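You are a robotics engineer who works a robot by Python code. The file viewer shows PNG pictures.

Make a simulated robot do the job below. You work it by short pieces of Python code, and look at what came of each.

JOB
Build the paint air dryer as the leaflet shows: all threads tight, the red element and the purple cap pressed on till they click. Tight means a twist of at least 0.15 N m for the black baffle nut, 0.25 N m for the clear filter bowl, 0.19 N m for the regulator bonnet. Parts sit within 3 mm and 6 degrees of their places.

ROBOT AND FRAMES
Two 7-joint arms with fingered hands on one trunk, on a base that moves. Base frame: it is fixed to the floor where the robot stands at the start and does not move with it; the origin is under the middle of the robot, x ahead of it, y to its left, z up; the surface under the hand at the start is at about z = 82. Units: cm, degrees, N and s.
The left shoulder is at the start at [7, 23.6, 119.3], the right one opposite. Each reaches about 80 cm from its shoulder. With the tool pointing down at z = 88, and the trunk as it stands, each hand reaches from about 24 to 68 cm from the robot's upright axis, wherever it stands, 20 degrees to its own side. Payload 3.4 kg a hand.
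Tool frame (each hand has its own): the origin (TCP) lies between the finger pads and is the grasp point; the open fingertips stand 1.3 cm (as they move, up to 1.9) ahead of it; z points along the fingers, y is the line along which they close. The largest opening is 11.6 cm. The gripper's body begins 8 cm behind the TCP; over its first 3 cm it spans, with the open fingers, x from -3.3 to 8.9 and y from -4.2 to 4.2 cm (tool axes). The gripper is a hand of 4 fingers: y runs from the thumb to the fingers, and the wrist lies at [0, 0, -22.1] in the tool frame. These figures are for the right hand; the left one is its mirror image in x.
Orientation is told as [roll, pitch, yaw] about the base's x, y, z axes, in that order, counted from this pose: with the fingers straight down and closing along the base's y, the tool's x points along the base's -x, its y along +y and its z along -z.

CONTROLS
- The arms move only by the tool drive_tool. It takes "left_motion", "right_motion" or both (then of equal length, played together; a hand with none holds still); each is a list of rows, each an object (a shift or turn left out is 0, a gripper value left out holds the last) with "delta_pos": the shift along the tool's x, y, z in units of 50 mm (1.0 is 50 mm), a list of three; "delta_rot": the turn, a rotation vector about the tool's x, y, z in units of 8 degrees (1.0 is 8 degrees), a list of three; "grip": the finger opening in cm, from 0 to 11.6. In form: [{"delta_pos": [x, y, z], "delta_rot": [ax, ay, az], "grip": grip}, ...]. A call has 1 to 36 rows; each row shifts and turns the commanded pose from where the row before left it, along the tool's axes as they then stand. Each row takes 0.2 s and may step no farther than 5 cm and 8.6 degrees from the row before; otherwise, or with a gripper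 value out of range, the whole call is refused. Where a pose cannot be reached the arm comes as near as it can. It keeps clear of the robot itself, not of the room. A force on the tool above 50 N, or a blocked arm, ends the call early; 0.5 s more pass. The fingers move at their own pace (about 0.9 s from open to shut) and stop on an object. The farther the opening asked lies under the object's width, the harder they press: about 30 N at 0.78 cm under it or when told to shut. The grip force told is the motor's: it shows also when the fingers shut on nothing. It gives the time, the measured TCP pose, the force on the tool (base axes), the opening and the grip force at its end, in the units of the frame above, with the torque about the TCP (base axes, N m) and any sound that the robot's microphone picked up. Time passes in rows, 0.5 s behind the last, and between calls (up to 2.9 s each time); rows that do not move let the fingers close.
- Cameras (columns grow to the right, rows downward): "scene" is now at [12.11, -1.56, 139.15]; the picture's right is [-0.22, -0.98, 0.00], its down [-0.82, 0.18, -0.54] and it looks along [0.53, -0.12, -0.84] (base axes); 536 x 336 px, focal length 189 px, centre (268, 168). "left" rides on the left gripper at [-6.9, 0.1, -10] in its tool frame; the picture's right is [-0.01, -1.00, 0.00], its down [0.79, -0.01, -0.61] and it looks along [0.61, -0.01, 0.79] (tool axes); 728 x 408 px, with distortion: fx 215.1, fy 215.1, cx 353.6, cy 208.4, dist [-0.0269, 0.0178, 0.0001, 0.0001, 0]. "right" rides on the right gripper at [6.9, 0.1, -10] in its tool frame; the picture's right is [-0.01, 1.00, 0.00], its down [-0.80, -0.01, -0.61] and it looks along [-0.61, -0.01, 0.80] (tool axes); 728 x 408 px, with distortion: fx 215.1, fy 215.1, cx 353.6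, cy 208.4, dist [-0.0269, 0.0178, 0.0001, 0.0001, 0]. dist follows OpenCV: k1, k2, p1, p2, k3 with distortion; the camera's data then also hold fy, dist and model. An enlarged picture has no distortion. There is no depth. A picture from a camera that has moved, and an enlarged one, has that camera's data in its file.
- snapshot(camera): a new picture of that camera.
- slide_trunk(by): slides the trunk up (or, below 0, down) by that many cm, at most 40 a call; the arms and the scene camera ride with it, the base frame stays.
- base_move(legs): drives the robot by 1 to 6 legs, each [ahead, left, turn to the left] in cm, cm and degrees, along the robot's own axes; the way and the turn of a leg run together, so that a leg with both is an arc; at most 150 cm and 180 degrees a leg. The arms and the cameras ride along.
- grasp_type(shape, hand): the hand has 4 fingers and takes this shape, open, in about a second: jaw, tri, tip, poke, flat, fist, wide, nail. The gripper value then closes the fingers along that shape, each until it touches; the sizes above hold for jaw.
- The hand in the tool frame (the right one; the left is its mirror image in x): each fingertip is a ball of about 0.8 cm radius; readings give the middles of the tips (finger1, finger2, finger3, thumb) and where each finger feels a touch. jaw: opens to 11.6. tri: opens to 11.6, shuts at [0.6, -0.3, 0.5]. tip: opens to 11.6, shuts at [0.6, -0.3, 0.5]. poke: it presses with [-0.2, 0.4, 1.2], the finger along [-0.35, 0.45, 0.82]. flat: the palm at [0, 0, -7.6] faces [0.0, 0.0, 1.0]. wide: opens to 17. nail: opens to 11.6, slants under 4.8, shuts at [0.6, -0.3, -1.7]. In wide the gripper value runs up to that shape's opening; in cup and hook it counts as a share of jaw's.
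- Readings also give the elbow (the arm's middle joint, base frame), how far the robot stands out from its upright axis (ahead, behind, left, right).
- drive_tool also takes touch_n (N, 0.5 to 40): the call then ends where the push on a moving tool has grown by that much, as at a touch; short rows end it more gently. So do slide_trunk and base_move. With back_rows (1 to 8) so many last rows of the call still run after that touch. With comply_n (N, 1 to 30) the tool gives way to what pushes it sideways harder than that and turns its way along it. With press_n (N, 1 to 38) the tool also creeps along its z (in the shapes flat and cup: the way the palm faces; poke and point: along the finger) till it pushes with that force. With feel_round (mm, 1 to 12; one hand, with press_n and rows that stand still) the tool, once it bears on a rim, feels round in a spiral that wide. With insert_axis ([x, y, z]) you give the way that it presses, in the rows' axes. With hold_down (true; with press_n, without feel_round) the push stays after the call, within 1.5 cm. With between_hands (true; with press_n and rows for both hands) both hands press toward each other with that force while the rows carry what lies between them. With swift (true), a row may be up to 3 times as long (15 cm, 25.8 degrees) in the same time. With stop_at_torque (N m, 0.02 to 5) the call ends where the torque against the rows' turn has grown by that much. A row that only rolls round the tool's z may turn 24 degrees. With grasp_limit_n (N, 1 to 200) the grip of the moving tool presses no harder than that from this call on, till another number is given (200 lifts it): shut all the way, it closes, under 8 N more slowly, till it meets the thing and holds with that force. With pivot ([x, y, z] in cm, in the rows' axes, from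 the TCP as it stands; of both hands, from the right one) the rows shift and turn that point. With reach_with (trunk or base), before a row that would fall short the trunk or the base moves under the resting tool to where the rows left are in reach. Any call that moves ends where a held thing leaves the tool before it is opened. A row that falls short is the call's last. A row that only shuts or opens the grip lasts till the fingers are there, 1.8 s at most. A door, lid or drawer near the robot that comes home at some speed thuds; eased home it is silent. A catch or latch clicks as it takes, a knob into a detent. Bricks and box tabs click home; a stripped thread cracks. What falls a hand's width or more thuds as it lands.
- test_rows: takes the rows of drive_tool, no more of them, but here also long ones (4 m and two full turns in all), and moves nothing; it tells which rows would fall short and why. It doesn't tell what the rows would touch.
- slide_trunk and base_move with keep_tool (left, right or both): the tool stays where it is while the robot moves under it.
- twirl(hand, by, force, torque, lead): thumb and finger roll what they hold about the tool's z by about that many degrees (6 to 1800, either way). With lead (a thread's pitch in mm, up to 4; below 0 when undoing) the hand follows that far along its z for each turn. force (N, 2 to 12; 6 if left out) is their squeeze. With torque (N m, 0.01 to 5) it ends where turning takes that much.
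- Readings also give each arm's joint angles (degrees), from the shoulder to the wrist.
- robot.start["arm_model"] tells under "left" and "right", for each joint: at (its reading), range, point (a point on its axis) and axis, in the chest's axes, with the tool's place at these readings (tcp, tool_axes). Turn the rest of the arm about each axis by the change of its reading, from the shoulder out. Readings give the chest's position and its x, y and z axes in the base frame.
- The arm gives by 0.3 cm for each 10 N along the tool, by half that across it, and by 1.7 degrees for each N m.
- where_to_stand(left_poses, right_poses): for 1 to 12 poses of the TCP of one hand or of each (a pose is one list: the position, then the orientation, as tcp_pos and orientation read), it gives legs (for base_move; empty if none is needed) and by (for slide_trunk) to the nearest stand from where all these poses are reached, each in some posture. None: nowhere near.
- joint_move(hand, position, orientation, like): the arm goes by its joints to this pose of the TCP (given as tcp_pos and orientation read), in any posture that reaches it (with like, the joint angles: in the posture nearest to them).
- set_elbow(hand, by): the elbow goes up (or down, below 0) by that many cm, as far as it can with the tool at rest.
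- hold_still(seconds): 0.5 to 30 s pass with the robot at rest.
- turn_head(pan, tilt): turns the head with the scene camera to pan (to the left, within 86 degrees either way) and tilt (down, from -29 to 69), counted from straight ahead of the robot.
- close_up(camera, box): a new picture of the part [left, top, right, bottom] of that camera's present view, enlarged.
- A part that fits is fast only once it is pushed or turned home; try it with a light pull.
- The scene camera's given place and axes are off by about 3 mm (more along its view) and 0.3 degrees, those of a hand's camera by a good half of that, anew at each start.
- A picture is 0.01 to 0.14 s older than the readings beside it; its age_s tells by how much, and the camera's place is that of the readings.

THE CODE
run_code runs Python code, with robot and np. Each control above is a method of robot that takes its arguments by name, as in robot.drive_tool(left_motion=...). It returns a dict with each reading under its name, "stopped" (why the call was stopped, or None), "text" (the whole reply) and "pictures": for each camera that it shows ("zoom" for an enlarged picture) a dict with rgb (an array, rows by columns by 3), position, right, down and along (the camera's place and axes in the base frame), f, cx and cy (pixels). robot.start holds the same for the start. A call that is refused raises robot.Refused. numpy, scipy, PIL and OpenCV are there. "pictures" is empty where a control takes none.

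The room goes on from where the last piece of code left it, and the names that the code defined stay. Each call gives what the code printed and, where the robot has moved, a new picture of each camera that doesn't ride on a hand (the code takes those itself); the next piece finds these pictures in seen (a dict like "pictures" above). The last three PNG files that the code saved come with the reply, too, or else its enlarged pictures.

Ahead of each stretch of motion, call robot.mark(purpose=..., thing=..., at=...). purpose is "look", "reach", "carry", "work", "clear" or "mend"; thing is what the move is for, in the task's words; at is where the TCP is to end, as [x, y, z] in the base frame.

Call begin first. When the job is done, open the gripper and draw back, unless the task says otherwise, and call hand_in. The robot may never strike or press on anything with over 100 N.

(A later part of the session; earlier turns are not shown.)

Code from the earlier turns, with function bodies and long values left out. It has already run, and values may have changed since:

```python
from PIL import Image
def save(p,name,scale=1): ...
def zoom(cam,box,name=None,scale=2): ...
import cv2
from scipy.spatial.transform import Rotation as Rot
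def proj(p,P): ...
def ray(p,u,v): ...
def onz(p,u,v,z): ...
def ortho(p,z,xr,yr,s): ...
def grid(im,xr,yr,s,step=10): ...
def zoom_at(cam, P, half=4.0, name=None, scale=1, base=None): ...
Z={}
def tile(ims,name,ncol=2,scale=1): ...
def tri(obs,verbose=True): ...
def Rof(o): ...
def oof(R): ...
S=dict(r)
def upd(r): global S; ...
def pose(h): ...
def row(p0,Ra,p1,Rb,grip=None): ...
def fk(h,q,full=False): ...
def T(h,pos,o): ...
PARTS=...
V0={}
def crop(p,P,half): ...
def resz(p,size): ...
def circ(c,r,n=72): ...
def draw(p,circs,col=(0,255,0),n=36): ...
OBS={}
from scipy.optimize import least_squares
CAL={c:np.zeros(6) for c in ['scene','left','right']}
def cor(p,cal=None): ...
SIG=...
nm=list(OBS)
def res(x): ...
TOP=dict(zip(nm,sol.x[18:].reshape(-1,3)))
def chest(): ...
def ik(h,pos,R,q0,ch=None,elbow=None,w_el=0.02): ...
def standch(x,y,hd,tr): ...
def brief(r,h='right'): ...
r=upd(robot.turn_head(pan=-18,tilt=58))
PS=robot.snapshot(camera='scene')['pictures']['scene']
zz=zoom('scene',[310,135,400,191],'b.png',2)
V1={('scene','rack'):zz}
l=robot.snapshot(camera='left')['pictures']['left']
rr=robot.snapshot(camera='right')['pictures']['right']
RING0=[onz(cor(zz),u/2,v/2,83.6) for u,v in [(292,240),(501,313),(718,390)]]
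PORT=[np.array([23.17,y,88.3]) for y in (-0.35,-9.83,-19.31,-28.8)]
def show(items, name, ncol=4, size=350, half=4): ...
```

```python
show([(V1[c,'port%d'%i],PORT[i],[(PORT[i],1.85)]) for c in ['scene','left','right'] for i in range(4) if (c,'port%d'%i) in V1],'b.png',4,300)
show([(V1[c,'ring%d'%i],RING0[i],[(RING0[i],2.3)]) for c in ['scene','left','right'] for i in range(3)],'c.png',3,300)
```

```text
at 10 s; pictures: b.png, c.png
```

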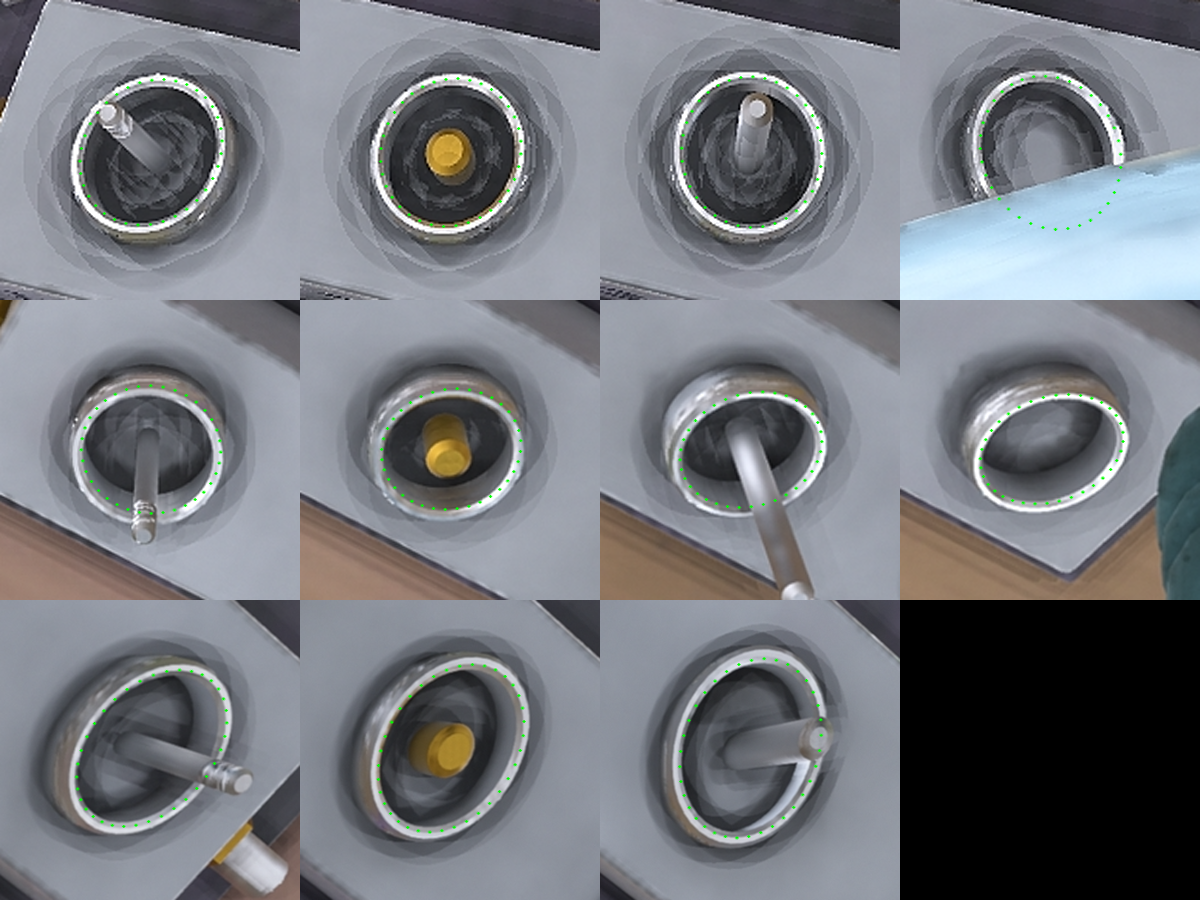

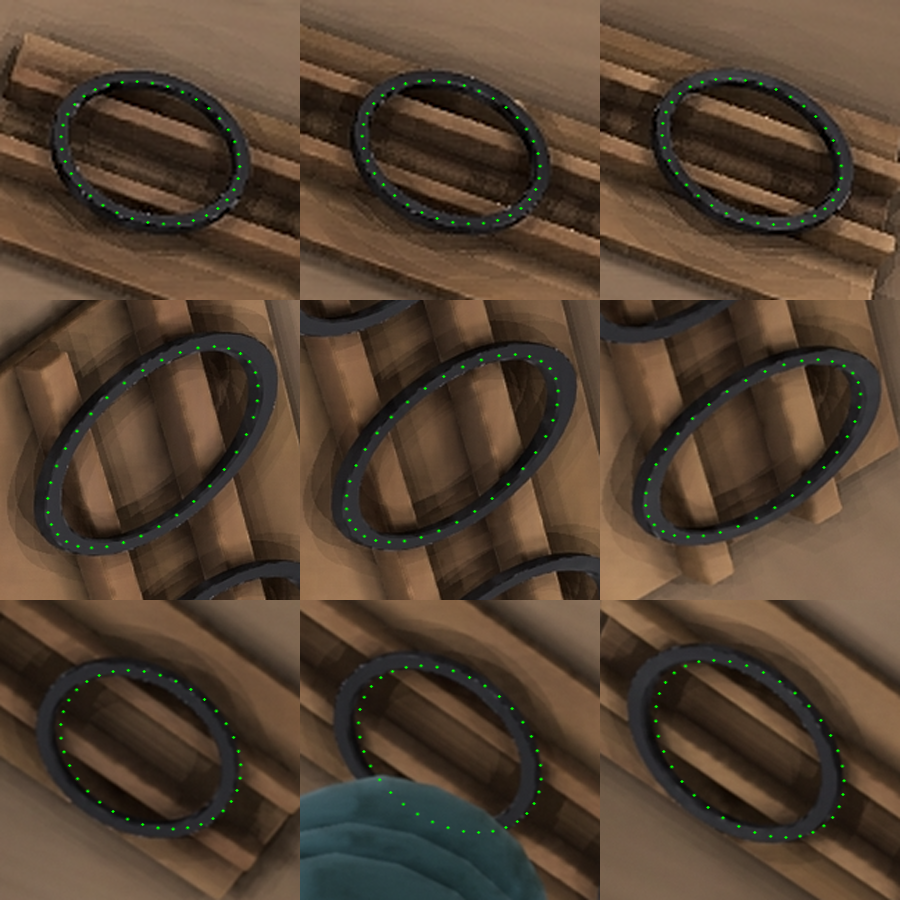

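```python
from scipy.ndimage import map_coordinates, gaussian_filter1d, gaussian_filter
def featmap(p,kind):
    im=p['rgb'].astype(float); R_,G_,B_=im[...,0],im[...,1],im[...,2]; s=im.sum(-1)+30
    return {'lum':lambda:im.mean(-1),'dark':lambda:-im.mean(-1),'grey':lambda:-(R_-B_)/s*500,'blue':lambda:(B_-R_)/s*300,'yel':lambda:(R_+G_-2*B_)/s*200,'org':lambda:(R_-B_)/s*400,
      'green':lambda:(G_-R_)/s*500,'purp':lambda:(B_-G_)/s*500,'red':lambda:(R_-G_)/s*300}[kind]()
def extract(p,c,r,kind='lum',mode='ridge',w=0.25,width=0.06,n=90,thr=4,arc=None):
    # returns pixel points of a circular feature near the horizontal circle (c,r); mode ridge / in (feature inside) / out / any
    q=cor(p); a=np.linspace(0,2*np.pi,n,endpoint=False)
    if arc is not None: a=np.radians(np.linspace(arc[0],arc[1],n))
    e=np.stack([np.cos(a),np.sin(a),0*a],1); c=np.array(c,float)
    m=61; ext=w+3*width; ts=np.linspace(-ext,ext,m); dt=ts[1]-ts[0]
    P=c+e[:,None,:]*(r+ts)[None,:,None]; uv=proj(q,P)-0.5
    H,W=p['rgb'].shape[:2]; ok=((uv[...,0]>0)&(uv[...,0]<W-1)&(uv[...,1]>0)&(uv[...,1]<H-1)).all(1)
    F=gaussian_filter(featmap(p,kind),0.7)
    pr=map_coordinates(F,[uv[...,1],uv[...,0]],order=1,mode='nearest'); sg=width/dt
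    if mode=='ridge': g=-gaussian_filter1d(pr,sg,axis=1,order=2,mode='nearest')*sg*sg*2
    else:
        g=gaussian_filter1d(pr,sg,axis=1,order=1,mode='nearest')*sg*2.5
        g={'in':-g,'out':g,'any':np.abs(g)}[mode]
    g[:,np.abs(ts)>w]=-1e3; k=g.argmax(1); pts=[]
    for i in range(n):
        j=k[i]
        if not ok[i] or g[i,j]<thr or g[i,j-1]<-900 or g[i,j+1]<-900: continue
        d=0.5*(g[i,j-1]-g[i,j+1])/(g[i,j-1]-2*g[i,j]+g[i,j+1])
        pts.append(proj(q,c+e[i]*(r+ts[j]+d*dt)))
    return np.array(pts).reshape(-1,2)
def backz(q,pts,z):
    x=(pts[:,0]-q['cx'])/q['f']; y=(pts[:,1]-q['cy'])/q['f']
    d=x[:,None]*q['right']+y[:,None]*q['down']+q['along']
    return q['position']+d*((z-q['position'][2])/d[:,2])[:,None]
def cres(q,pts,c,r):
    # residual in cm (across the ray) of pixel points to a horizontal circle
    B=backz(q,pts,c[2]); v=B[:,:2]-c[:2]; d=np.linalg.norm(v,axis=1); nrm=v/d[:,None]
    rayd=B-q['position']; k=(rayd[:,:2]*nrm).sum(1)/rayd[:,2]
    return (d-r)/np.sqrt(1+k*k)
def fit1(obs,c0,r0,fix=(),fs=0.02):
    x0=np.r_[c0,r0].astype(float); free=[i for i in range(4) if 'xyzr'[i] not in fix]
    qs=[(cor(p),pts) for p,pts in obs if len(pts)]
    def f(v):
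        x=x0.copy(); x[free]=v
        return np.concatenate([cres(q,pts,x[:3],x[3]) for q,pts in qs])
    s=least_squares(f,x0[free],loss='soft_l1',f_scale=fs*2); s=least_squares(f,s.x,loss='cauchy',f_scale=fs)
    x=x0.copy(); x[free]=s.x
    return x[:3],x[3],np.abs(s.fun)<2.5*fs
def getpts(p,c,r,kind,mode,w=0.3,width=0.06,fixr=False,**kw):
    pts=extract(p,c,r,kind,mode,w,width,**kw)
    if len(pts)<12: return pts[:0]
    c2,r2,ok=fit1([(p,pts)],c,r,'zr' if fixr else 'z',0.03)
    pts=extract(p,c2,r2,kind,mode,0.12,width,**kw)
    if len(pts)<12: return pts[:0]
    c2,r2,ok=fit1([(p,pts)],c2,r2,'z',0.015)
    return pts[ok]
FE={}   # feature -> dict(c,r,obs=[(view,pts)])
def addobs(n,p,**kw):
    f=FE[n]; pts=getpts(p,f['c'],f['r'],**{**f['how'],**kw})
    if len(pts)>=20: f['obs'].append((p,pts))
    return len(pts)
for i in range(4):
    FE['port%d'%i]=dict(c=PORT[i].copy(),r=1.9,how=dict(kind='lum',mode='ridge',width=0.07,w=0.2,thr=10),obs=[])
    print([addobs('port%d'%i,p) for p in [Z.get((c,i)) for c in CAL if not(c=='left' and i>1)]+[V1.get((c,'port%d'%i)) for c in CAL] if p is not None])
for i in range(3):
    FE['ring%d'%i]=dict(c=RING0[i].copy(),r=2.4,how=dict(kind='grey',mode='ridge',width=0.17,w=0.45,thr=8),obs=[])
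    print([addobs('ring%d'%i,V1[c,'ring%d'%i]) for c in CAL])
for n,r_,kind in [('white',1.65,'lum'),('purple',2.0,'purp'),('bonnet',1.5,'lum')]:
    pass
def gkey(p): return (p['cam'],)+tuple(np.round(p['position'],2))
def bundle(names=None,pt=True,sp=0.03,sr=0.06,verbose=True):
    names=[n for n in (names or FE) if FE[n]['obs']]
    groups=sorted({gkey(p) for n in names for p,_ in FE[n]['obs']}|{gkey(p) for n in nm for p,_,_ in OBS[n]}); gi={g:i for i,g in enumerate(groups)}
    nf=len(names); ng=len(groups); npnt=len(nm)
    x0=np.r_[np.concatenate([CAL[c] for c in CAL]),np.concatenate([np.r_[FE[n]['c'],FE[n]['r']] for n in names]),np.concatenate([TOP[n] for n in nm]),np.zeros(6*ng)]
    o1=18; o2=o1+4*nf; o3=o2+3*npnt; ci={c:i for i,c in enumerate(CAL)}
    def view(p,x):
        i=ci[p['cam']]; g=gi[gkey(p)]
        return cor(p,{p['cam']:x[6*i:6*i+6]+x[o3+6*g:o3+6*g+6]})
    blocks=[]
    for k,n in enumerate(names):
        for p,pts in FE[n]['obs']:
            i=ci[p['cam']]; g=gi[gkey(p)]; dist=np.linalg.norm(FE[n]['c']-p['position']); sig=(0.008+0.0004*dist)*np.sqrt(len(pts)/4)
            blocks.append((lambda x,p=p,pts=pts,k=k,sig=sig:cres(view(p,x),pts,x[o1+4*k:o1+4*k+3],x[o1+4*k+3])/sig, list(range(6*i,6*i+6))+list(range(o1+4*k,o1+4*k+4))+list(range(o3+6*g,o3+6*g+6))))
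    for k,n in enumerate(nm):
        for p,u,v in OBS[n]:
            i=ci[p['cam']]; g=gi[gkey(p)]
            blocks.append((lambda x,p=p,u=u,v=v,k=k:(proj(view(p,x),x[o2+3*k:o2+3*k+3])-[u,v])/1.3, list(range(6*i,6*i+6))+list(range(o2+3*k,o2+3*k+3))+list(range(o3+6*g,o3+6*g+6))))
    pri=np.r_[np.concatenate([1/SIG[c] for c in CAL]),np.zeros(o3-18),np.tile([1/sp]*3+[1/sr]*3,ng)]
    x=x0.copy()
    for it in range(4):
        Hh=np.diag(pri**2+1e-6); g_=pri**2*x; tot=0
        for f,idx in blocks:
            r0=f(x); J=np.zeros((len(r0),len(idx)))
            for a,j in enumerate(idx):
                x[j]+=1e-4; J[:,a]=(f(x)-r0)/1e-4; x[j]-=1e-4
            wgt=1/np.sqrt(1+(r0@r0)/16)
            Hh[np.ix_(idx,idx)]+=wgt*J.T@J; g_[idx]+=wgt*J.T@r0; tot+=r0@r0
        x-=np.linalg.solve(Hh,g_)
    sd=np.sqrt(np.diag(np.linalg.inv(Hh)))
    for c,i in ci.items():
        CAL[c]=x[6*i:6*i+6].copy()
        if verbose: print(c,CAL[c],'sd',sd[6*i:6*i+6])
    for k,n in enumerate(names):
        FE[n]['c']=x[o1+4*k:o1+4*k+3].copy(); FE[n]['r']=x[o1+4*k+3]
        if verbose: print(n,x[o1+4*k:o1+4*k+4],'sd',sd[o1+4*k:o1+4*k+4],len(FE[n]['obs']))
    for k,n in enumerate(nm): TOP[n]=x[o2+3*k:o2+3*k+3].copy()
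    G=x[o3:].reshape(-1,6)
    if verbose: print('chi2/block',tot/len(blocks),'group rms',np.sqrt((G**2).mean(0)))
bundle()
print({n:TOP[n] for n in nm})
```

```text
[89, 85, 87, 88, 69, 85]
[90, 82, 86, 86, 71, 90]
[84, 90, 88, 84, 74]
[89, 90, 43, 90]
[70, 76, 79]
[72, 85, 64]
[77, 76, 88]
scene [-0.6  -0.29 -0.21  0.    0.28  0.09] sd [0.1  0.14 0.15 0.12 0.1  0.11]
left [ 0.08  0.06 -0.09  0.04  0.19  0.1 ] sd [0.11 0.13 0.14 0.11 0.1  0.11]
right [-0.01 -0.23  0.08  0.01  0.13 -0.  ] sd [0.09 0.12 0.13 0.11 0.1  0.11]
port0 [23.13 -0.42 88.63  1.9 ] sd [0.08 0.08 0.2  0.01] 6
port1 [23.15 -9.85 88.61  1.9 ] sd [0.07 0.07 0.2  0.01] 6
port2 [ 23.17 -19.29  88.64   1.91] sd [0.07 0.07 0.21 0.01] 5
port3 [ 23.18 -28.72  88.64   1.9 ] sd [0.08 0.1  0.22 0.01] 4
ring0 [ 65.87 -37.27  83.97   2.33] sd [0.15 0.13 0.26 0.02] 3
ring1 [ 64.16 -44.52  83.99   2.33] sd [0.15 0.15 0.26 0.02] 3
ring2 [ 62.43 -51.77  84.     2.33] sd [0.16 0.18 0.27 0.02] 3
chi2/block 1.6939879845872718 group rms [0.02 0.01 0.01 0.02 0.05 0.02]
{'bronze': array([ 48.1 , -15.34,  85.44]), 'white': array([ 49.9 , -33.19,  83.1 ]), 'blue': array([ 49.05, -40.32,  87.12]), 'green': array([ 38.04, -17.33,  83.78]), 'bonnet': array([ 49.67, -23.06,  86.59]), 'purple': array([34.97, -7.17, 84.85]), 'red': array([39.84, 11.37, 88.8 ]), 'bowlA': array([36.37, 18.19, 92.11]), 'bowlB': array([39.27,  3.74, 92.11]), 'bowlC': array([ 40.83, -40.19,  91.97]), 'guardA': array([ 41.15, -26.42,  88.98]), 'rod1': array([23.13, -0.43, 92.82]), 'nip': array([23.15, -9.83, 88.71]), 'rod3': array([ 23.15, -19.29,  94.88]), 'bolt': array([27.69,  6.9 , 83.52])}
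at 10 s; pictures: none, as the robot has not moved
```

```python
tgt=np.array([65.87,-37.27,94.0]); o=[0,0,76.7]
for el in [-18,-15,-12,-8]:
    q,e,E=ik('right',tgt,Rof(o),np.array([26,51,-17,84,-127,98,50.]),None,el); print(el,q,e,E)
q,e,E=ik('right',tgt,Rof(o),np.array([26,51,-17,84,-127,98,50.]),None,-10)
q0=np.array(S['right_joint angles']); cp,cR=chest()
for s in np.linspace(0,1,8):
    P,Rt,pts,_=fk('right',q0+(q-q0)*s,True); print(round(s,2),cp+cR@P,oof(cR@Rt),cp+cR@pts[3])
qpre=q
```

```text
-18 [  24.35   40.51   -6.07   80.48 -139.52  103.18   42.04] 3.469102701711952e-05 [ 38.64 -50.08 111.35]
-15 [  27.23   49.82  -18.54   80.48 -127.31   96.88   48.08] 8.31173762697991e-06 [ 39.66 -52.7  114.23]
-12 [  33.1    57.19  -32.17   80.47 -117.52   90.63   52.06] 2.1659024586280454e-05 [ 40.61 -54.29 117.14]
-8 [  46.79   64.29  -54.77   80.47 -106.35   82.44   55.36] 6.833132473423341e-05 [ 41.78 -55.3  120.94]
0.0 [ 36.6  -25.89 126.82] [ 0.06 -0.07 30.46] [ 26.72 -54.6  152.04]
0.14 [ 44.68 -28.15 129.42] [ 5.36 -9.83 33.53] [ 28.58 -58.81 148.11]
0.29 [ 52.23 -32.24 129.14] [  7.44 -16.79  35.35] [ 30.62 -61.81 143.34]
0.43 [ 58.57 -36.57 125.46] [  7.22 -19.96  37.85] [ 32.82 -63.38 138.06]
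0.57 [ 63.17 -39.71 118.81] [  5.47 -19.25  42.58] [ 35.11 -63.42 132.65]
0.71 [ 65.77 -40.82 110.39] [  3.12 -15.14  50.45] [ 37.37 -61.94 127.47]
0.86 [ 66.48 -39.84 101.68] [ 1.07 -8.45 61.82] [ 39.46 -59.04 122.85]
1.0 [ 65.87 -37.27  94.  ] [-0.  -0.  76.7] [ 41.21 -54.93 119.05]
at 10 s; pictures: none, as the robot has not moved
```

```python
r=brief(robot.joint_move(hand='right',position=tgt.tolist(),orientation=o,like=qpre.tolist()))
print(r['right_joint angles'],r['right_elbow'],r['chest position'])
def snap(cam):
    p=robot.snapshot(camera=cam)['pictures'][cam]; p['cam']=cam; return p
def zat(cam,P,half=3.5,base=None):
    p=zoom_at(cam,P,half,base=base); p['cam']=cam; return p
b=snap('right'); save(b,'a.png',2)
z1=zat('right',[73,5,84],12,b); save(z1,'b.png',2)
```

```text
t=13.1 right pos [65.8, -37.25, 93.9] ori [-0.1, 0.0, 76.8] F [-0.4, -0.2, -0.5] T [0.01, 0.02, -0.02] open 11.60 gf 0.1 stopped=None
[37.5, 61.4, -41.1, 81.9, -112.3, 86.7, 54.5] [41.12, -55.11, 119.04] [2.45, -23.91, 129.47]
at 13 s; pictures: scene, a.png, b.png
```

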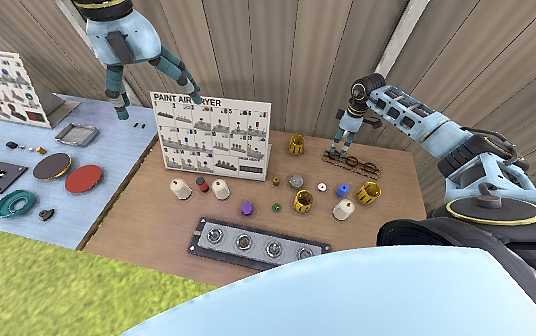

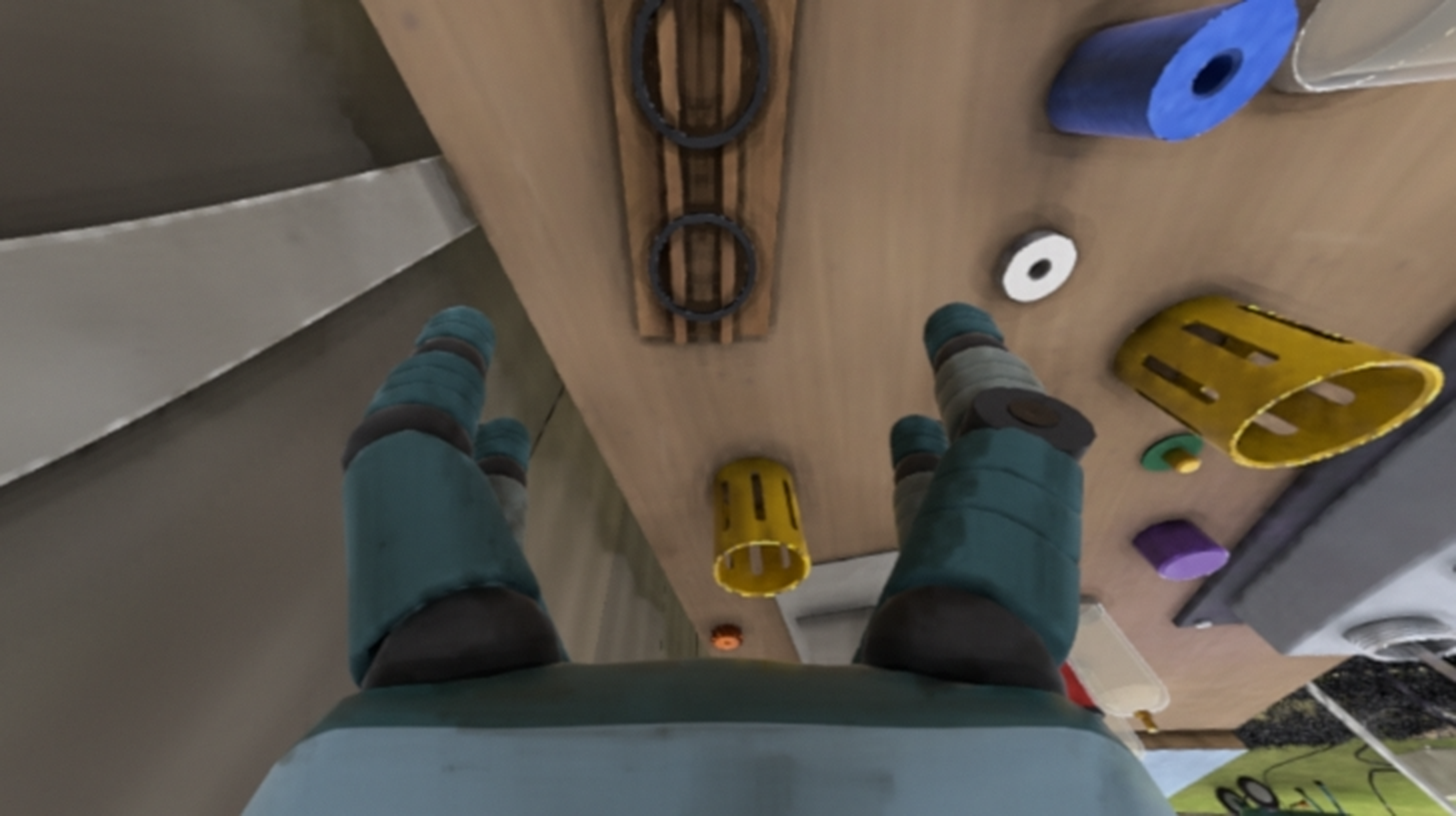

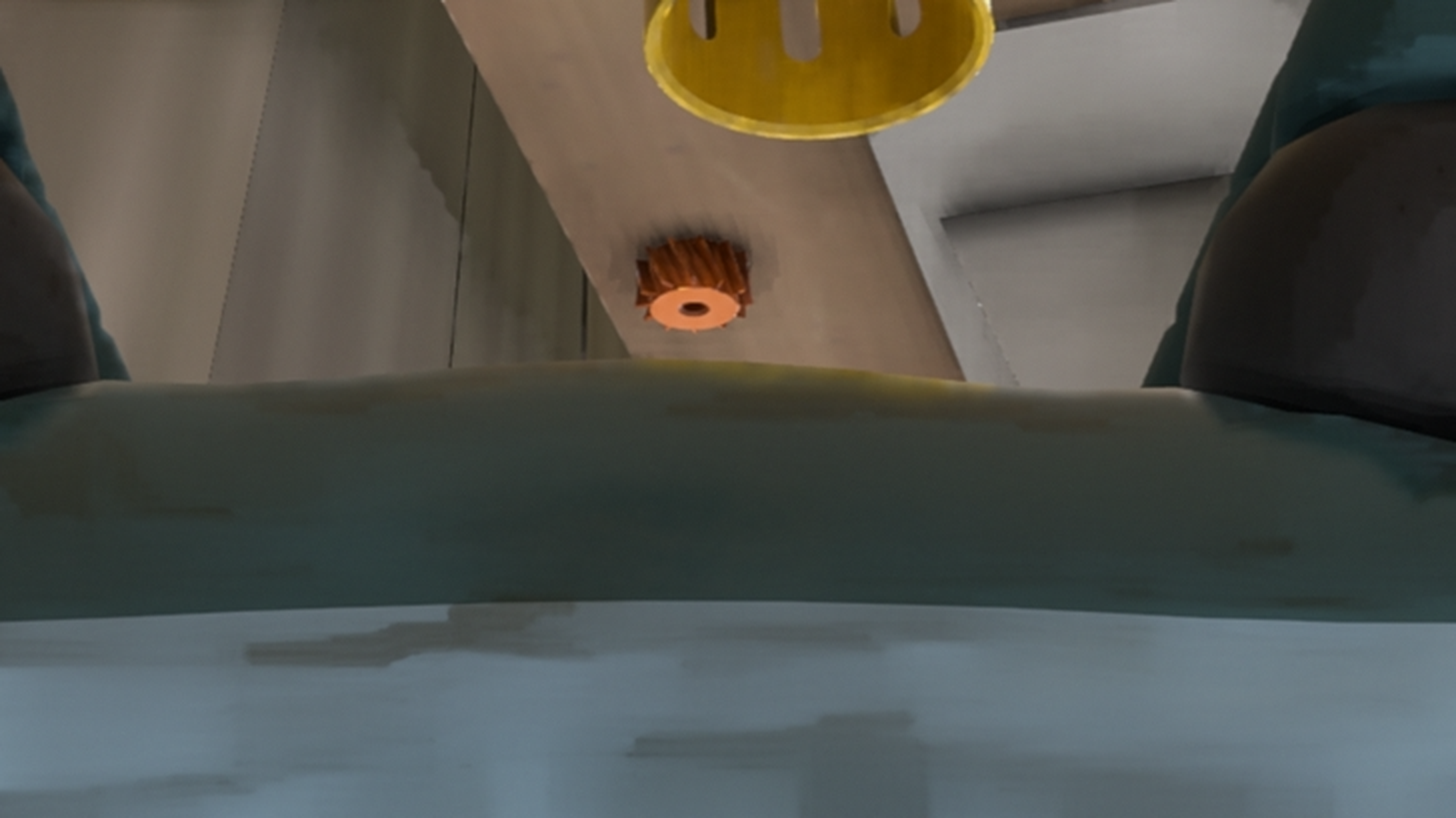

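```python
V2={}
for i in range(2):
    V2['ring%d'%i]=zat('right',FE['ring%d'%i]['c'],3.5,b); print(addobs('ring%d'%i,V2['ring%d'%i]))
for n in ['white','blue','guardA','green','purple','guardC']:
    V2[n]=zat('right',PARTS[n],4,b)
V2['vane']=z1
for n,r_,kind,wd in [('white',1.65,'lum',0.04)]:
    FE[n]=dict(c=TOP[n].copy(),r=r_,how=dict(kind=kind,mode='in',width=wd,w=0.35,thr=20),obs=[])
    print([addobs(n,p) for p in [V0[c,n] for c in CAL]+[V1[c,n] for c in CAL]+[V2[n]]])
n='guardA'; FE[n]=dict(c=TOP[n].copy(),r=2.9,how=dict(kind='lum',mode='ridge',width=0.07,w=0.35,thr=10),obs=[])
print([addobs(n,p) for p in [V0[c,n] for c in CAL]+[V1[c,n] for c in ['scene','right']]+[V2[n]]])
bundle()
show([(V2[n],FE[n]['c'],[(FE[n]['c'],FE[n]['r'])]) for n in ['ring0','ring1','white','guardA']],'a.png',4,360)
print(onz(cor(z1),347,154,83.5))
```

```text
90
63
[89, 90, 90, 89, 90, 90, 90]
[79, 88, 86, 79, 86, 28]
scene [-0.47 -0.22 -0.38  0.04  0.28  0.18] sd [0.08 0.13 0.13 0.09 0.08 0.1 ]
left [ 0.06 -0.05 -0.21  0.03  0.14  0.13] sd [0.08 0.11 0.13 0.1  0.09 0.09]
right [-0.13 -0.28  0.03  0.02  0.11  0.08] sd [0.07 0.1  0.12 0.08 0.07 0.09]
port0 [23.08 -0.39 88.36  1.91] sd [0.06 0.06 0.16 0.01] 6
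port1 [23.09 -9.89 88.34  1.92] sd [0.06 0.06 0.16 0.01] 6
port2 [ 23.09 -19.39  88.36   1.93] sd [0.06 0.06 0.16 0.01] 5
port3 [ 23.09 -28.88  88.36   1.92] sd [0.06 0.07 0.16 0.01] 4
ring0 [ 66.04 -37.53  83.62   2.35] sd [0.07 0.07 0.16 0.01] 4
ring1 [ 64.3  -44.82  83.65   2.35] sd [0.07 0.07 0.16 0.01] 4
ring2 [ 62.56 -52.11  83.66   2.34] sd [0.09 0.09 0.17 0.01] 3
white [ 50.   -33.42  82.85   1.59] sd [0.06 0.06 0.15 0.01] 7
guardA [ 41.13 -26.52  88.99   2.82] sd [0.05 0.05 0.15 0.01] 6
chi2/block 1.7150340950842657 group rms [0.02 0.01 0.02 0.02 0.05 0.03]
[72.84 -0.77 83.5 ]
at 13 s; pictures: a.png
```

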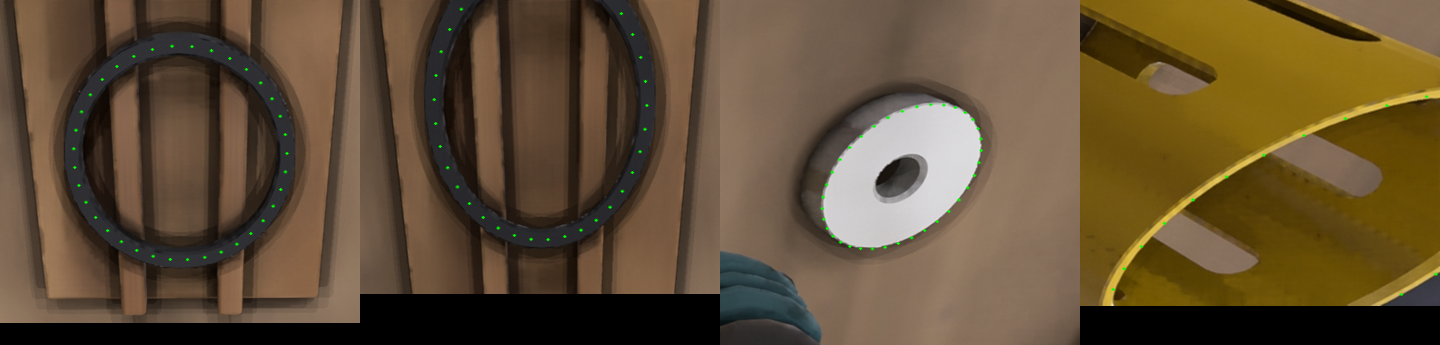

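```python
from scipy.spatial.transform import Slerp
def plan(p0,Ra,wps,v=4.0,w=7.5,acc=1.3,blend=4.0,vend=None,wroll=16):
    # wps: list of (pos, orientation or yaw or None). returns list of (pos,R), one per row
    P=[np.array(p0,float)]; Rs=[Ra]
    for p,o in wps:
        P.append(np.array(p,float)); Rs.append(Rs[-1] if o is None else (o if np.shape(o)==(3,3) else Rof([0,0,o] if np.isscalar(o) else o)))
    P=np.array(P); n=len(P); L=np.linalg.norm(np.diff(P,axis=0),axis=1)
    A=np.array([np.degrees(Rot.from_matrix(Rs[i].T@Rs[i+1]).magnitude()) for i in range(n-1)])
    cost=np.maximum(np.maximum(L,A*v/w),1e-3); kn=np.r_[0,np.cumsum(cost)]
    s=np.linspace(0,kn[-1],2001)
    X=np.stack([np.interp(s,kn,P[:,k]) for k in range(3)],1)
    for i in range(1,n-1):
        d=min(blend,cost[i-1]*0.5,cost[i]*0.5); m=np.abs(s-kn[i])<d; t=((s[m]-kn[i]+d)/(2*d))[:,None]
        a=P[i]+(P[i-1]-P[i])*d/cost[i-1]; b=P[i]+(P[i+1]-P[i])*d/cost[i]
        X[m]=(1-t)**2*a+2*t*(1-t)*P[i]+t*t*b
    sl=Slerp(kn,Rot.from_matrix(np.array(Rs)))
    vel=np.minimum(v,np.minimum(np.sqrt(2*acc*s+0.3**2),np.sqrt(2*(acc if vend is None else vend)*(kn[-1]-s)+0.15**2)))
    tt=np.r_[0,np.cumsum(np.diff(s)/((vel[1:]+vel[:-1])/2))]; N=max(1,int(np.ceil(tt[-1])))
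    si=np.interp(np.linspace(0,tt[-1],N+1)[1:],tt,s)
    return [(np.array([np.interp(u,s,X[:,k]) for k in range(3)]),sl(min(u,kn[-1])).as_matrix()) for u in si]
def torows(p0,Ra,path,grip=None,gfrom=0.0):
    rows=[]
    for i,(p,R) in enumerate(path):
        rows.append(row(p0,Ra,p,R,grip if (grip is not None and i>=gfrom*len(path)) else None)); p0,Ra=p,R
    return rows
def go(h,wps,grip=None,gfrom=0.0,test=True,dry=False,plan_kw={},**kw):
    p0,Ra=pose(h); path=plan(p0,Ra,wps,**plan_kw); rows=torows(p0,Ra,path,grip,gfrom)
    assert len(rows)<=36,len(rows)
    if test or dry:
        t=robot.test_rows(**{h+'_motion':rows})['text']
        if dry or ('fall short' in t and 'reach_with' not in kw):
            print(len(rows),t)
            if not dry: raise RuntimeError('would fall short')
            return
    return brief(robot.drive_tool(**{h+'_motion':rows},**kw),h)
def grip(h,g,n=1,**kw):
    return brief(robot.drive_tool(**{h+'_motion':[{'grip':g}]*n},**kw),h)
c=FE['ring0']['c']
go('right',[([c[0],c[1],84.2],76.6)],grip=5.4,dry=True)
r=go('right',[([c[0],c[1],84.2],76.6)],grip=5.4,plan_kw=dict(v=2.5,vend=0.4))
print(r['right_fingertips'])
b=snap('right'); z1=zat('right',c,5,b); save(b,'a.png',1.5); Image.fromarray(draw(cor(z1),[(c,2.35)])).save('b.png')
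```

```text
6 every row is in reach
right fingertips at the last pose, as now bent (base frame): [[59.2, -37.9, 83.8], [60.1, -34.2, 83.8], [73.0, -37.2, 83.8], [72.1, -40.9, 83.8]]
t=15.1 right pos [66.17, -37.62, 84.26] ori [0.1, -0.1, 76.7] F [0.4, -0.6, 1.0] T [-0.01, -0.03, 0.0] open 5.36 gf 0.1 stopped=None
   right joints allow a turn about the tool's z of: [140.0, -220.0]
[[1.88, 3.39, 0.52], [-1.94, 3.38, 0.36], [-1.87, -3.44, 0.42], [1.86, -3.59, 0.47]]
at 15 s; pictures: scene, a.png, b.png
```

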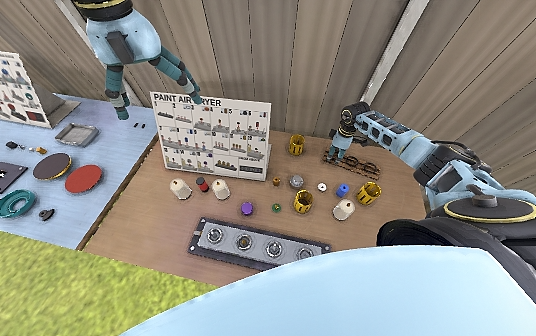

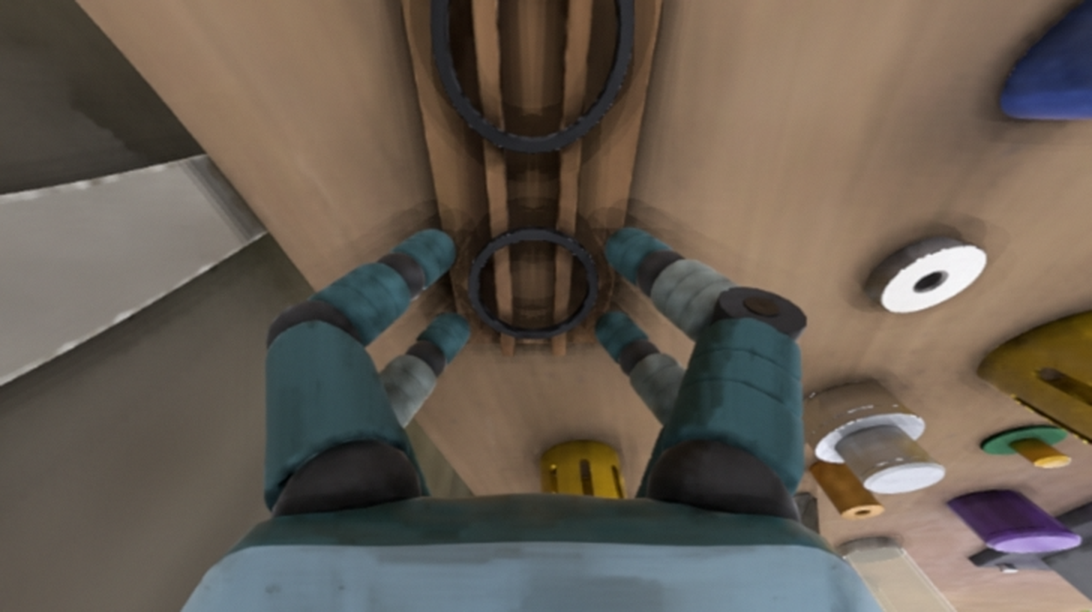

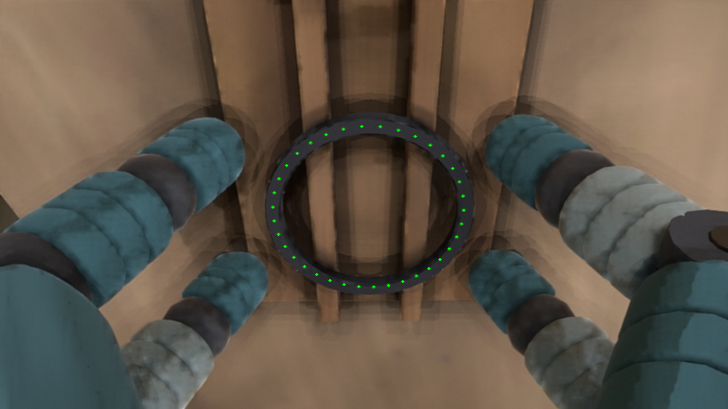

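```python
print(addobs('ring0',z1))
zw=zat('right',FE['white']['c'],3,b); print(addobs('white',zw)); V2['white2']=zw
V2['bonnet']=zat('right',TOP['bonnet'],4,b); V2['bronze']=zat('right',TOP['bronze'],3,b)
bundle(verbose=False); print(CAL['right'],FE['ring0']['c'],FE['port0']['c'])
r=grip('right',3.0,grasp_limit_n=8)
print(r['right_fingertips'])
z1=zat('right',c,5,b); Image.fromarray(draw(cor(z1),[(FE['ring0']['c'],2.35)])).save('b.png')
```

```text
87
90
[-0.12 -0.24  0.06  0.06  0.09  0.09] [ 66.01 -37.52  83.69] [23.11 -0.42 88.39]
t=16.5 right pos [66.08, -37.45, 84.45] ori [0.0, -0.2, 76.7] F [-0.1, -0.1, 3.5] T [0.01, -0.02, -0.01] open 2.59 gf 0.1 stopped=None
   right_mean force: [-0.12, -0.05, 0.37]
   right_touch: [[1.64, 1.36, 0.4], [-1.59, 1.44, 0.62], [-1.69, -1.4, 0.67], [1.52, -1.49, 0.26]]
   right joints allow a turn about the tool's z of: [140.0, -220.0]
[[1.89, 1.54, 0.2], [-1.93, 1.5, 0.22], [-1.9, -1.48, 0.2], [1.91, -1.77, 0.35]]
at 16 s; pictures: scene, b.png
```

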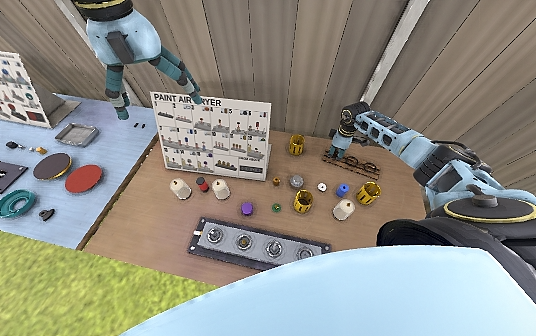

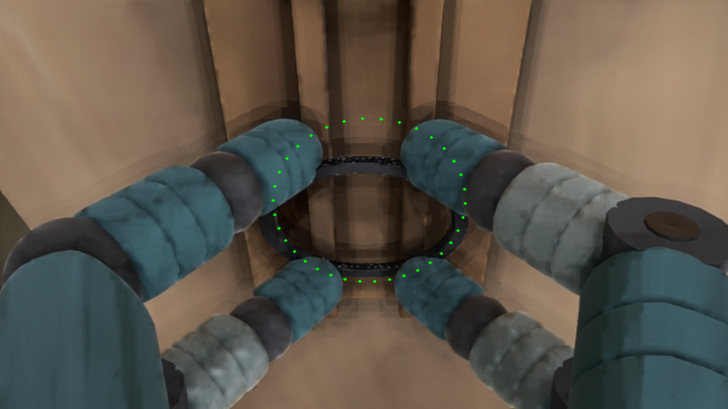

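```python
print(r['text'])
def tipsW(h):
    p,R=pose(h); return p+np.array(S[h+'_fingertips'])@R.T
def drawtips(q,h,im=None,rad=0.8):
    im=q['rgb'].copy() if im is None else im
    for t in tipsW(h):
        d=t-q['position']; d/=np.linalg.norm(d); a=np.cross(d,[0,0,1.]); a/=np.linalg.norm(a); b_=np.cross(d,a)
        an=np.linspace(0,2*np.pi,24,endpoint=False)
        for u,v in proj(q,t+rad*(np.cos(an)[:,None]*a+np.sin(an)[:,None]*b_)): cv2.circle(im,(int(u),int(v)),1,(255,0,0),-1)
    return im
q=cor(zat('right',c,3.2,b)); Image.fromarray(drawtips(q,'right')).resize((1456,818)).save('a.png')
zs=zat('scene',c,4); zl=zat('left',c,4)
qs=[resz(crop(cor(z),c,5),600) for z in (zs,zl)]
tile([drawtips(q,'right',draw(q,[(c,2.35)])) for q in qs],'b.png',2)
```

```text
clock: 16.5
left_tcp_pos: [38.35, 6.53, 126.11]
left_orientation: [0.2, 0.0, 30.4]
left_force: [-0.8, 0.3, 0.8]
left_mean force: [0.03, -0.09, -0.03]
left_wrist_torque: [-0.01, 0.05, -0.02]
left_opening: 11.6
left_gripper_force: 0.0
left_shape: jaw
left_fingertips: [[-1.9, 6.57, 0.56], [1.89, 6.66, 0.46], [1.89, -6.59, 0.46], [-1.92, -6.66, 0.52]]
left_joint angles: [113.4, 25.4, -86.9, 85.2, -69.6, 104.4, -27.1]
left_elbow: [11.7, 19.95, 139.97]
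right_tcp_pos: [66.08, -37.45, 84.45]
right_orientation: [0.0, -0.2, 76.7]
right_force: [-0.1, -0.1, 3.5]
right_mean force: [-0.12, -0.05, 0.37]
right_wrist_torque: [0.01, -0.02, -0.01]
right_opening: 2.59
right_gripper_force: 0.1
right_shape: jaw
right_fingertips: [[1.89, 1.54, 0.2], [-1.93, 1.5, 0.22], [-1.9, -1.48, 0.2], [1.91, -1.77, 0.35]]
right_touch: [[1.64, 1.36, 0.4], [-1.59, 1.44, 0.62], [-1.69, -1.4, 0.67], [1.52, -1.49, 0.26]]
right_joint angles: [34.6, 52.8, -45.1, 67.3, -116.7, 75.2, 48.9]
right_elbow: [40.8, -52.65, 115.61]
right joints allow a turn about the tool's z of: [140.0, -220.0]
trunk travel left (down, up): [-80.0, 14.0]
robot x, y, heading: [2.29, -23.58, 30.3]
stands out: [56.3, 26.3, 39.1, 51.7]
chest position: [2.4, -23.78, 129.35]
chest axes: [[0.8625, 0.5061, -0.0024], [-0.5061, 0.8625, 0.0008], [0.0025, 0.0006, 1.0]]
head pan, tilt: [-18.1, 57.9]
at 16 s; pictures: a.png, b.png
```

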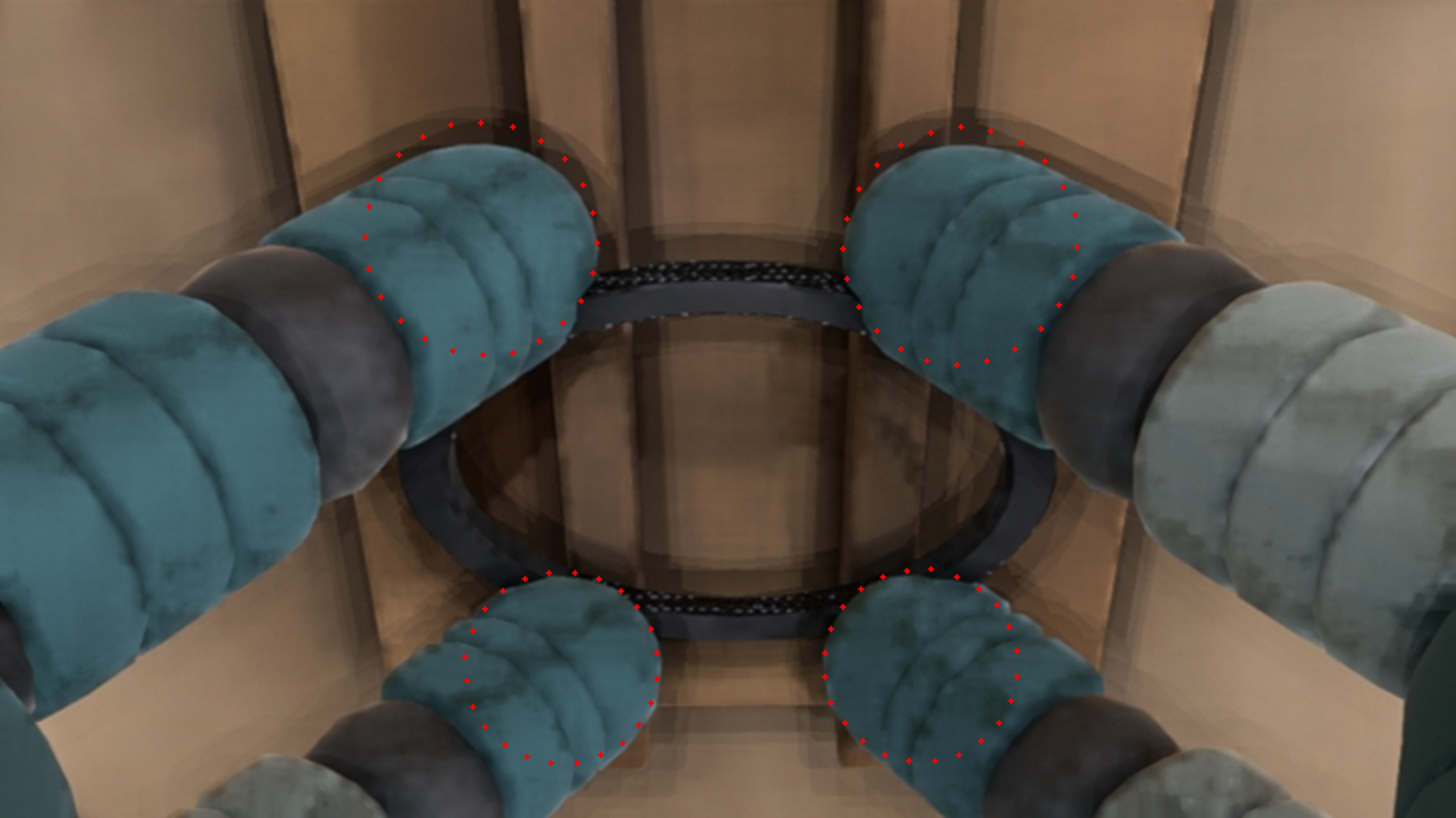

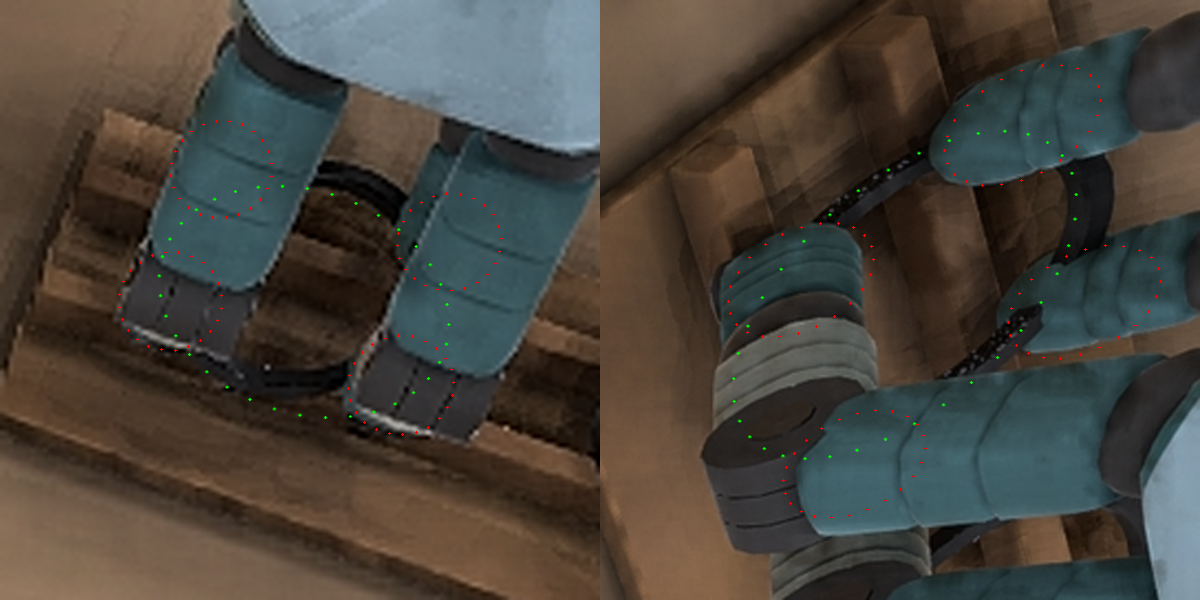

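```python
robot.mark(purpose='mend',thing='O-ring',at=S['right_tcp_pos'])
r=grip('right',3.65,n=2)
print(r['right_fingertips'])
q=cor(zat('right',c,3.2)); zl=zat('left',c,4); ql=resz(crop(cor(zl),c,5),409)
tile([drawtips(q,'right',draw(q,[(FE['ring0']['c'],2.35)])),drawtips(ql,'right',draw(ql,[(FE['ring0']['c'],2.35)]))],'a.png',2)
```

```text
t=17.9 right pos [66.25, -37.54, 84.19] ori [0.0, -0.2, 76.7] F [-1.3, 1.4, 0.7] T [0.02, -0.04, 0.04] open 3.44 gf 0.0 stopped=None
   right_mean force: [-0.3, 0.13, 2.38]
   right_touch: [-, -, [-1.76, -1.91, 0.74], [1.64, -2.13, 0.37]]
   right joints allow a turn about the tool's z of: [140.0, -220.0]
[[1.9, 2.13, 0.29], [-1.95, 2.03, 0.21], [-1.88, -1.9, 0.23], [1.9, -2.35, 0.24]]
at 18 s; pictures: scene, a.png
```

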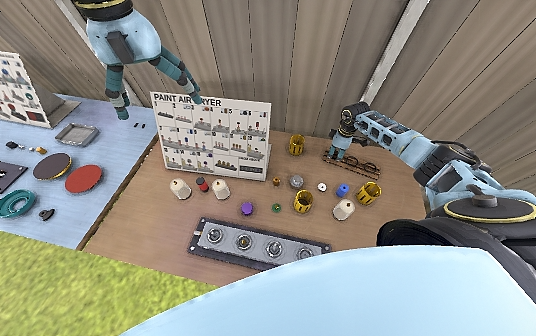

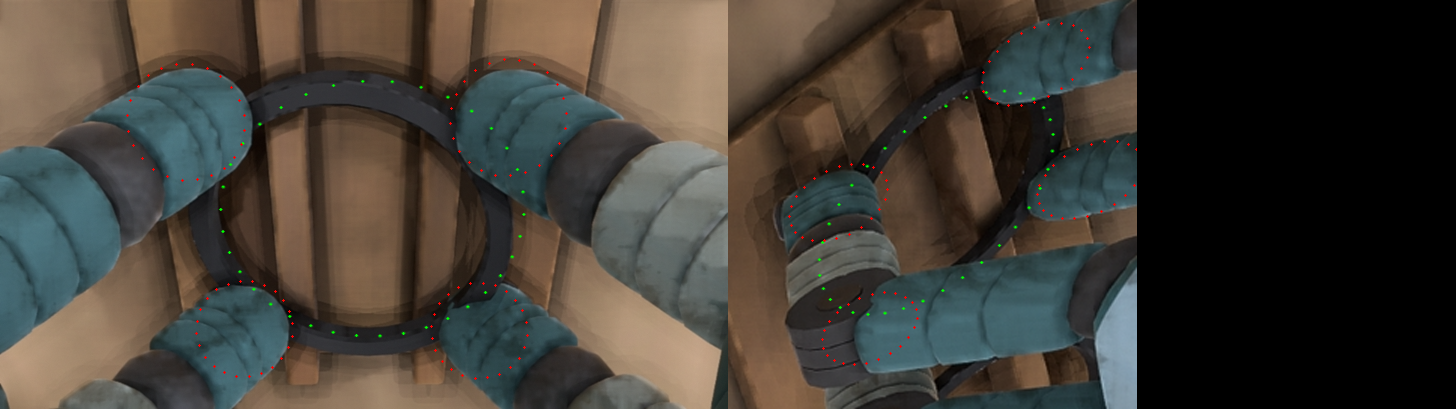

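```python
q1=cor(z1); F=featmap(z1,'grey')
pts=np.array([(340,169),(362,168),(385,169),(267,222),(272,238),(285,252),(345,272),(365,273),(385,271),(445,253),(457,238),(461,222)],float)
def ringres(x,q,pts,r=2.35):
    Rr=Rot.from_rotvec([x[3],x[4],0],degrees=True).as_matrix()
    uv=proj(q,x[:3]+circ([0,0,0],r,720)@Rr.T)
    return np.min(np.linalg.norm(uv[None]-pts[:,None],axis=2),axis=1)
for t0 in [(0,0),(-20,5),(20,-5),(-45,10),(45,-10)]:
    s=least_squares(ringres,np.r_[c+[0,0,0.3],t0],args=(q1,pts),diff_step=None,x_scale=[.1,.1,.1,3,3]); print(s.x,s.cost)
Image.fromarray(z1['rgb'][90:330,200:530]).resize((990,720),Image.LANCZOS).save('a.png')
```

```text
[ 66.21 -37.25  84.1  -22.07   6.3 ] 3.4337428227100193
[ 66.21 -37.25  84.11 -22.11   6.28] 3.4548639778820425
[ 66.21 -37.25  84.11 -22.16   6.18] 3.39406168795265
[ 66.21 -37.25  84.1  -22.07   6.3 ] 3.4337427250984858
[ 66.12 -37.56  83.87  88.2  -22.25] 3.751030856818352
at 18 s; pictures: a.png
```

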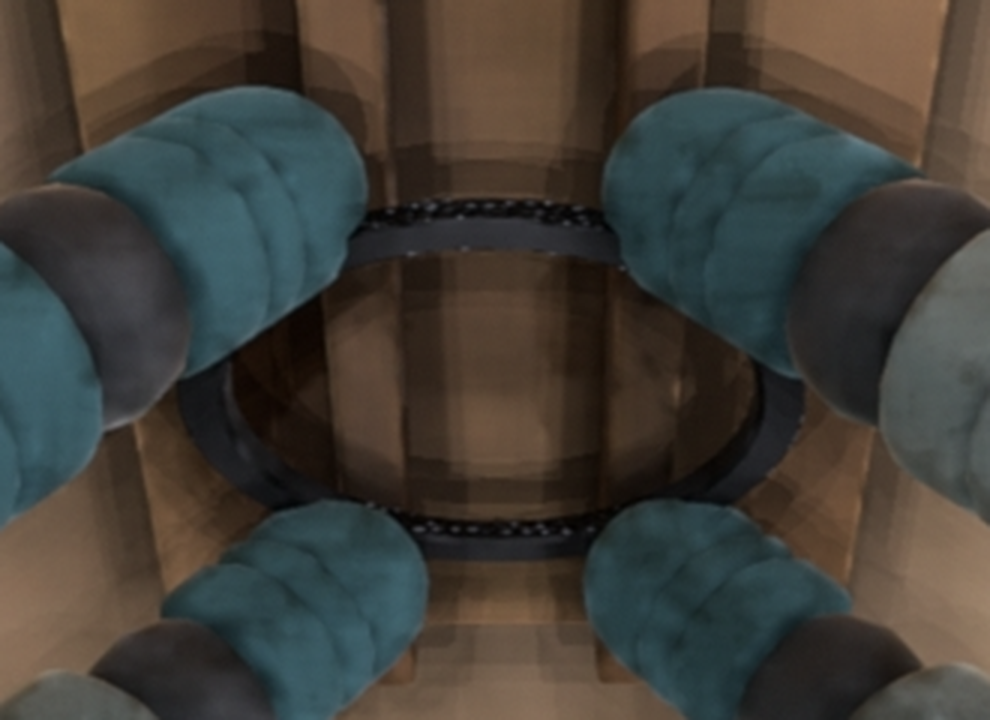

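```python
p0,Ra=pose('right')
rows=[{'grip':5.0},{'grip':5.0},row(p0,Ra,[66.0,-37.52,84.0],Rof([0,0,76.7]),5.0)]
r=brief(robot.drive_tool(right_motion=rows)); print(r['right_fingertips'])
def find(p,c,r,how,fix='zr',**kw):
    pts=getpts(p,c,r,**{**how,**kw}); c2,r2,ok=fit1([(p,pts)],c,r,fix)
    return c2,r2,len(pts)
zq=zat('right',c,3.2); c2,r2,n=find(zq,FE['ring0']['c'],2.35,FE['ring0']['how'],'r'); print(c2,r2,n)
q=cor(zq); Image.fromarray(drawtips(q,'right',draw(q,[(c2,2.35)]))).save('a.png')
```

```text
t=19.6 right pos [65.9, -37.48, 84.03] ori [0.0, -0.1, 76.7] F [-0.3, 1.1, -0.4] T [0.0, -0.03, 0.0] open 5.08 gf 0.1 stopped=None
   right joints allow a turn about the tool's z of: [140.0, -220.0]
[[1.94, 3.09, 0.42], [-1.92, 3.26, 0.46], [-1.93, -3.38, 0.4], [1.85, -3.52, 0.4]]
[ 66.35 -37.42  83.68] 2.35 78
at 20 s; pictures: scene, a.png
```

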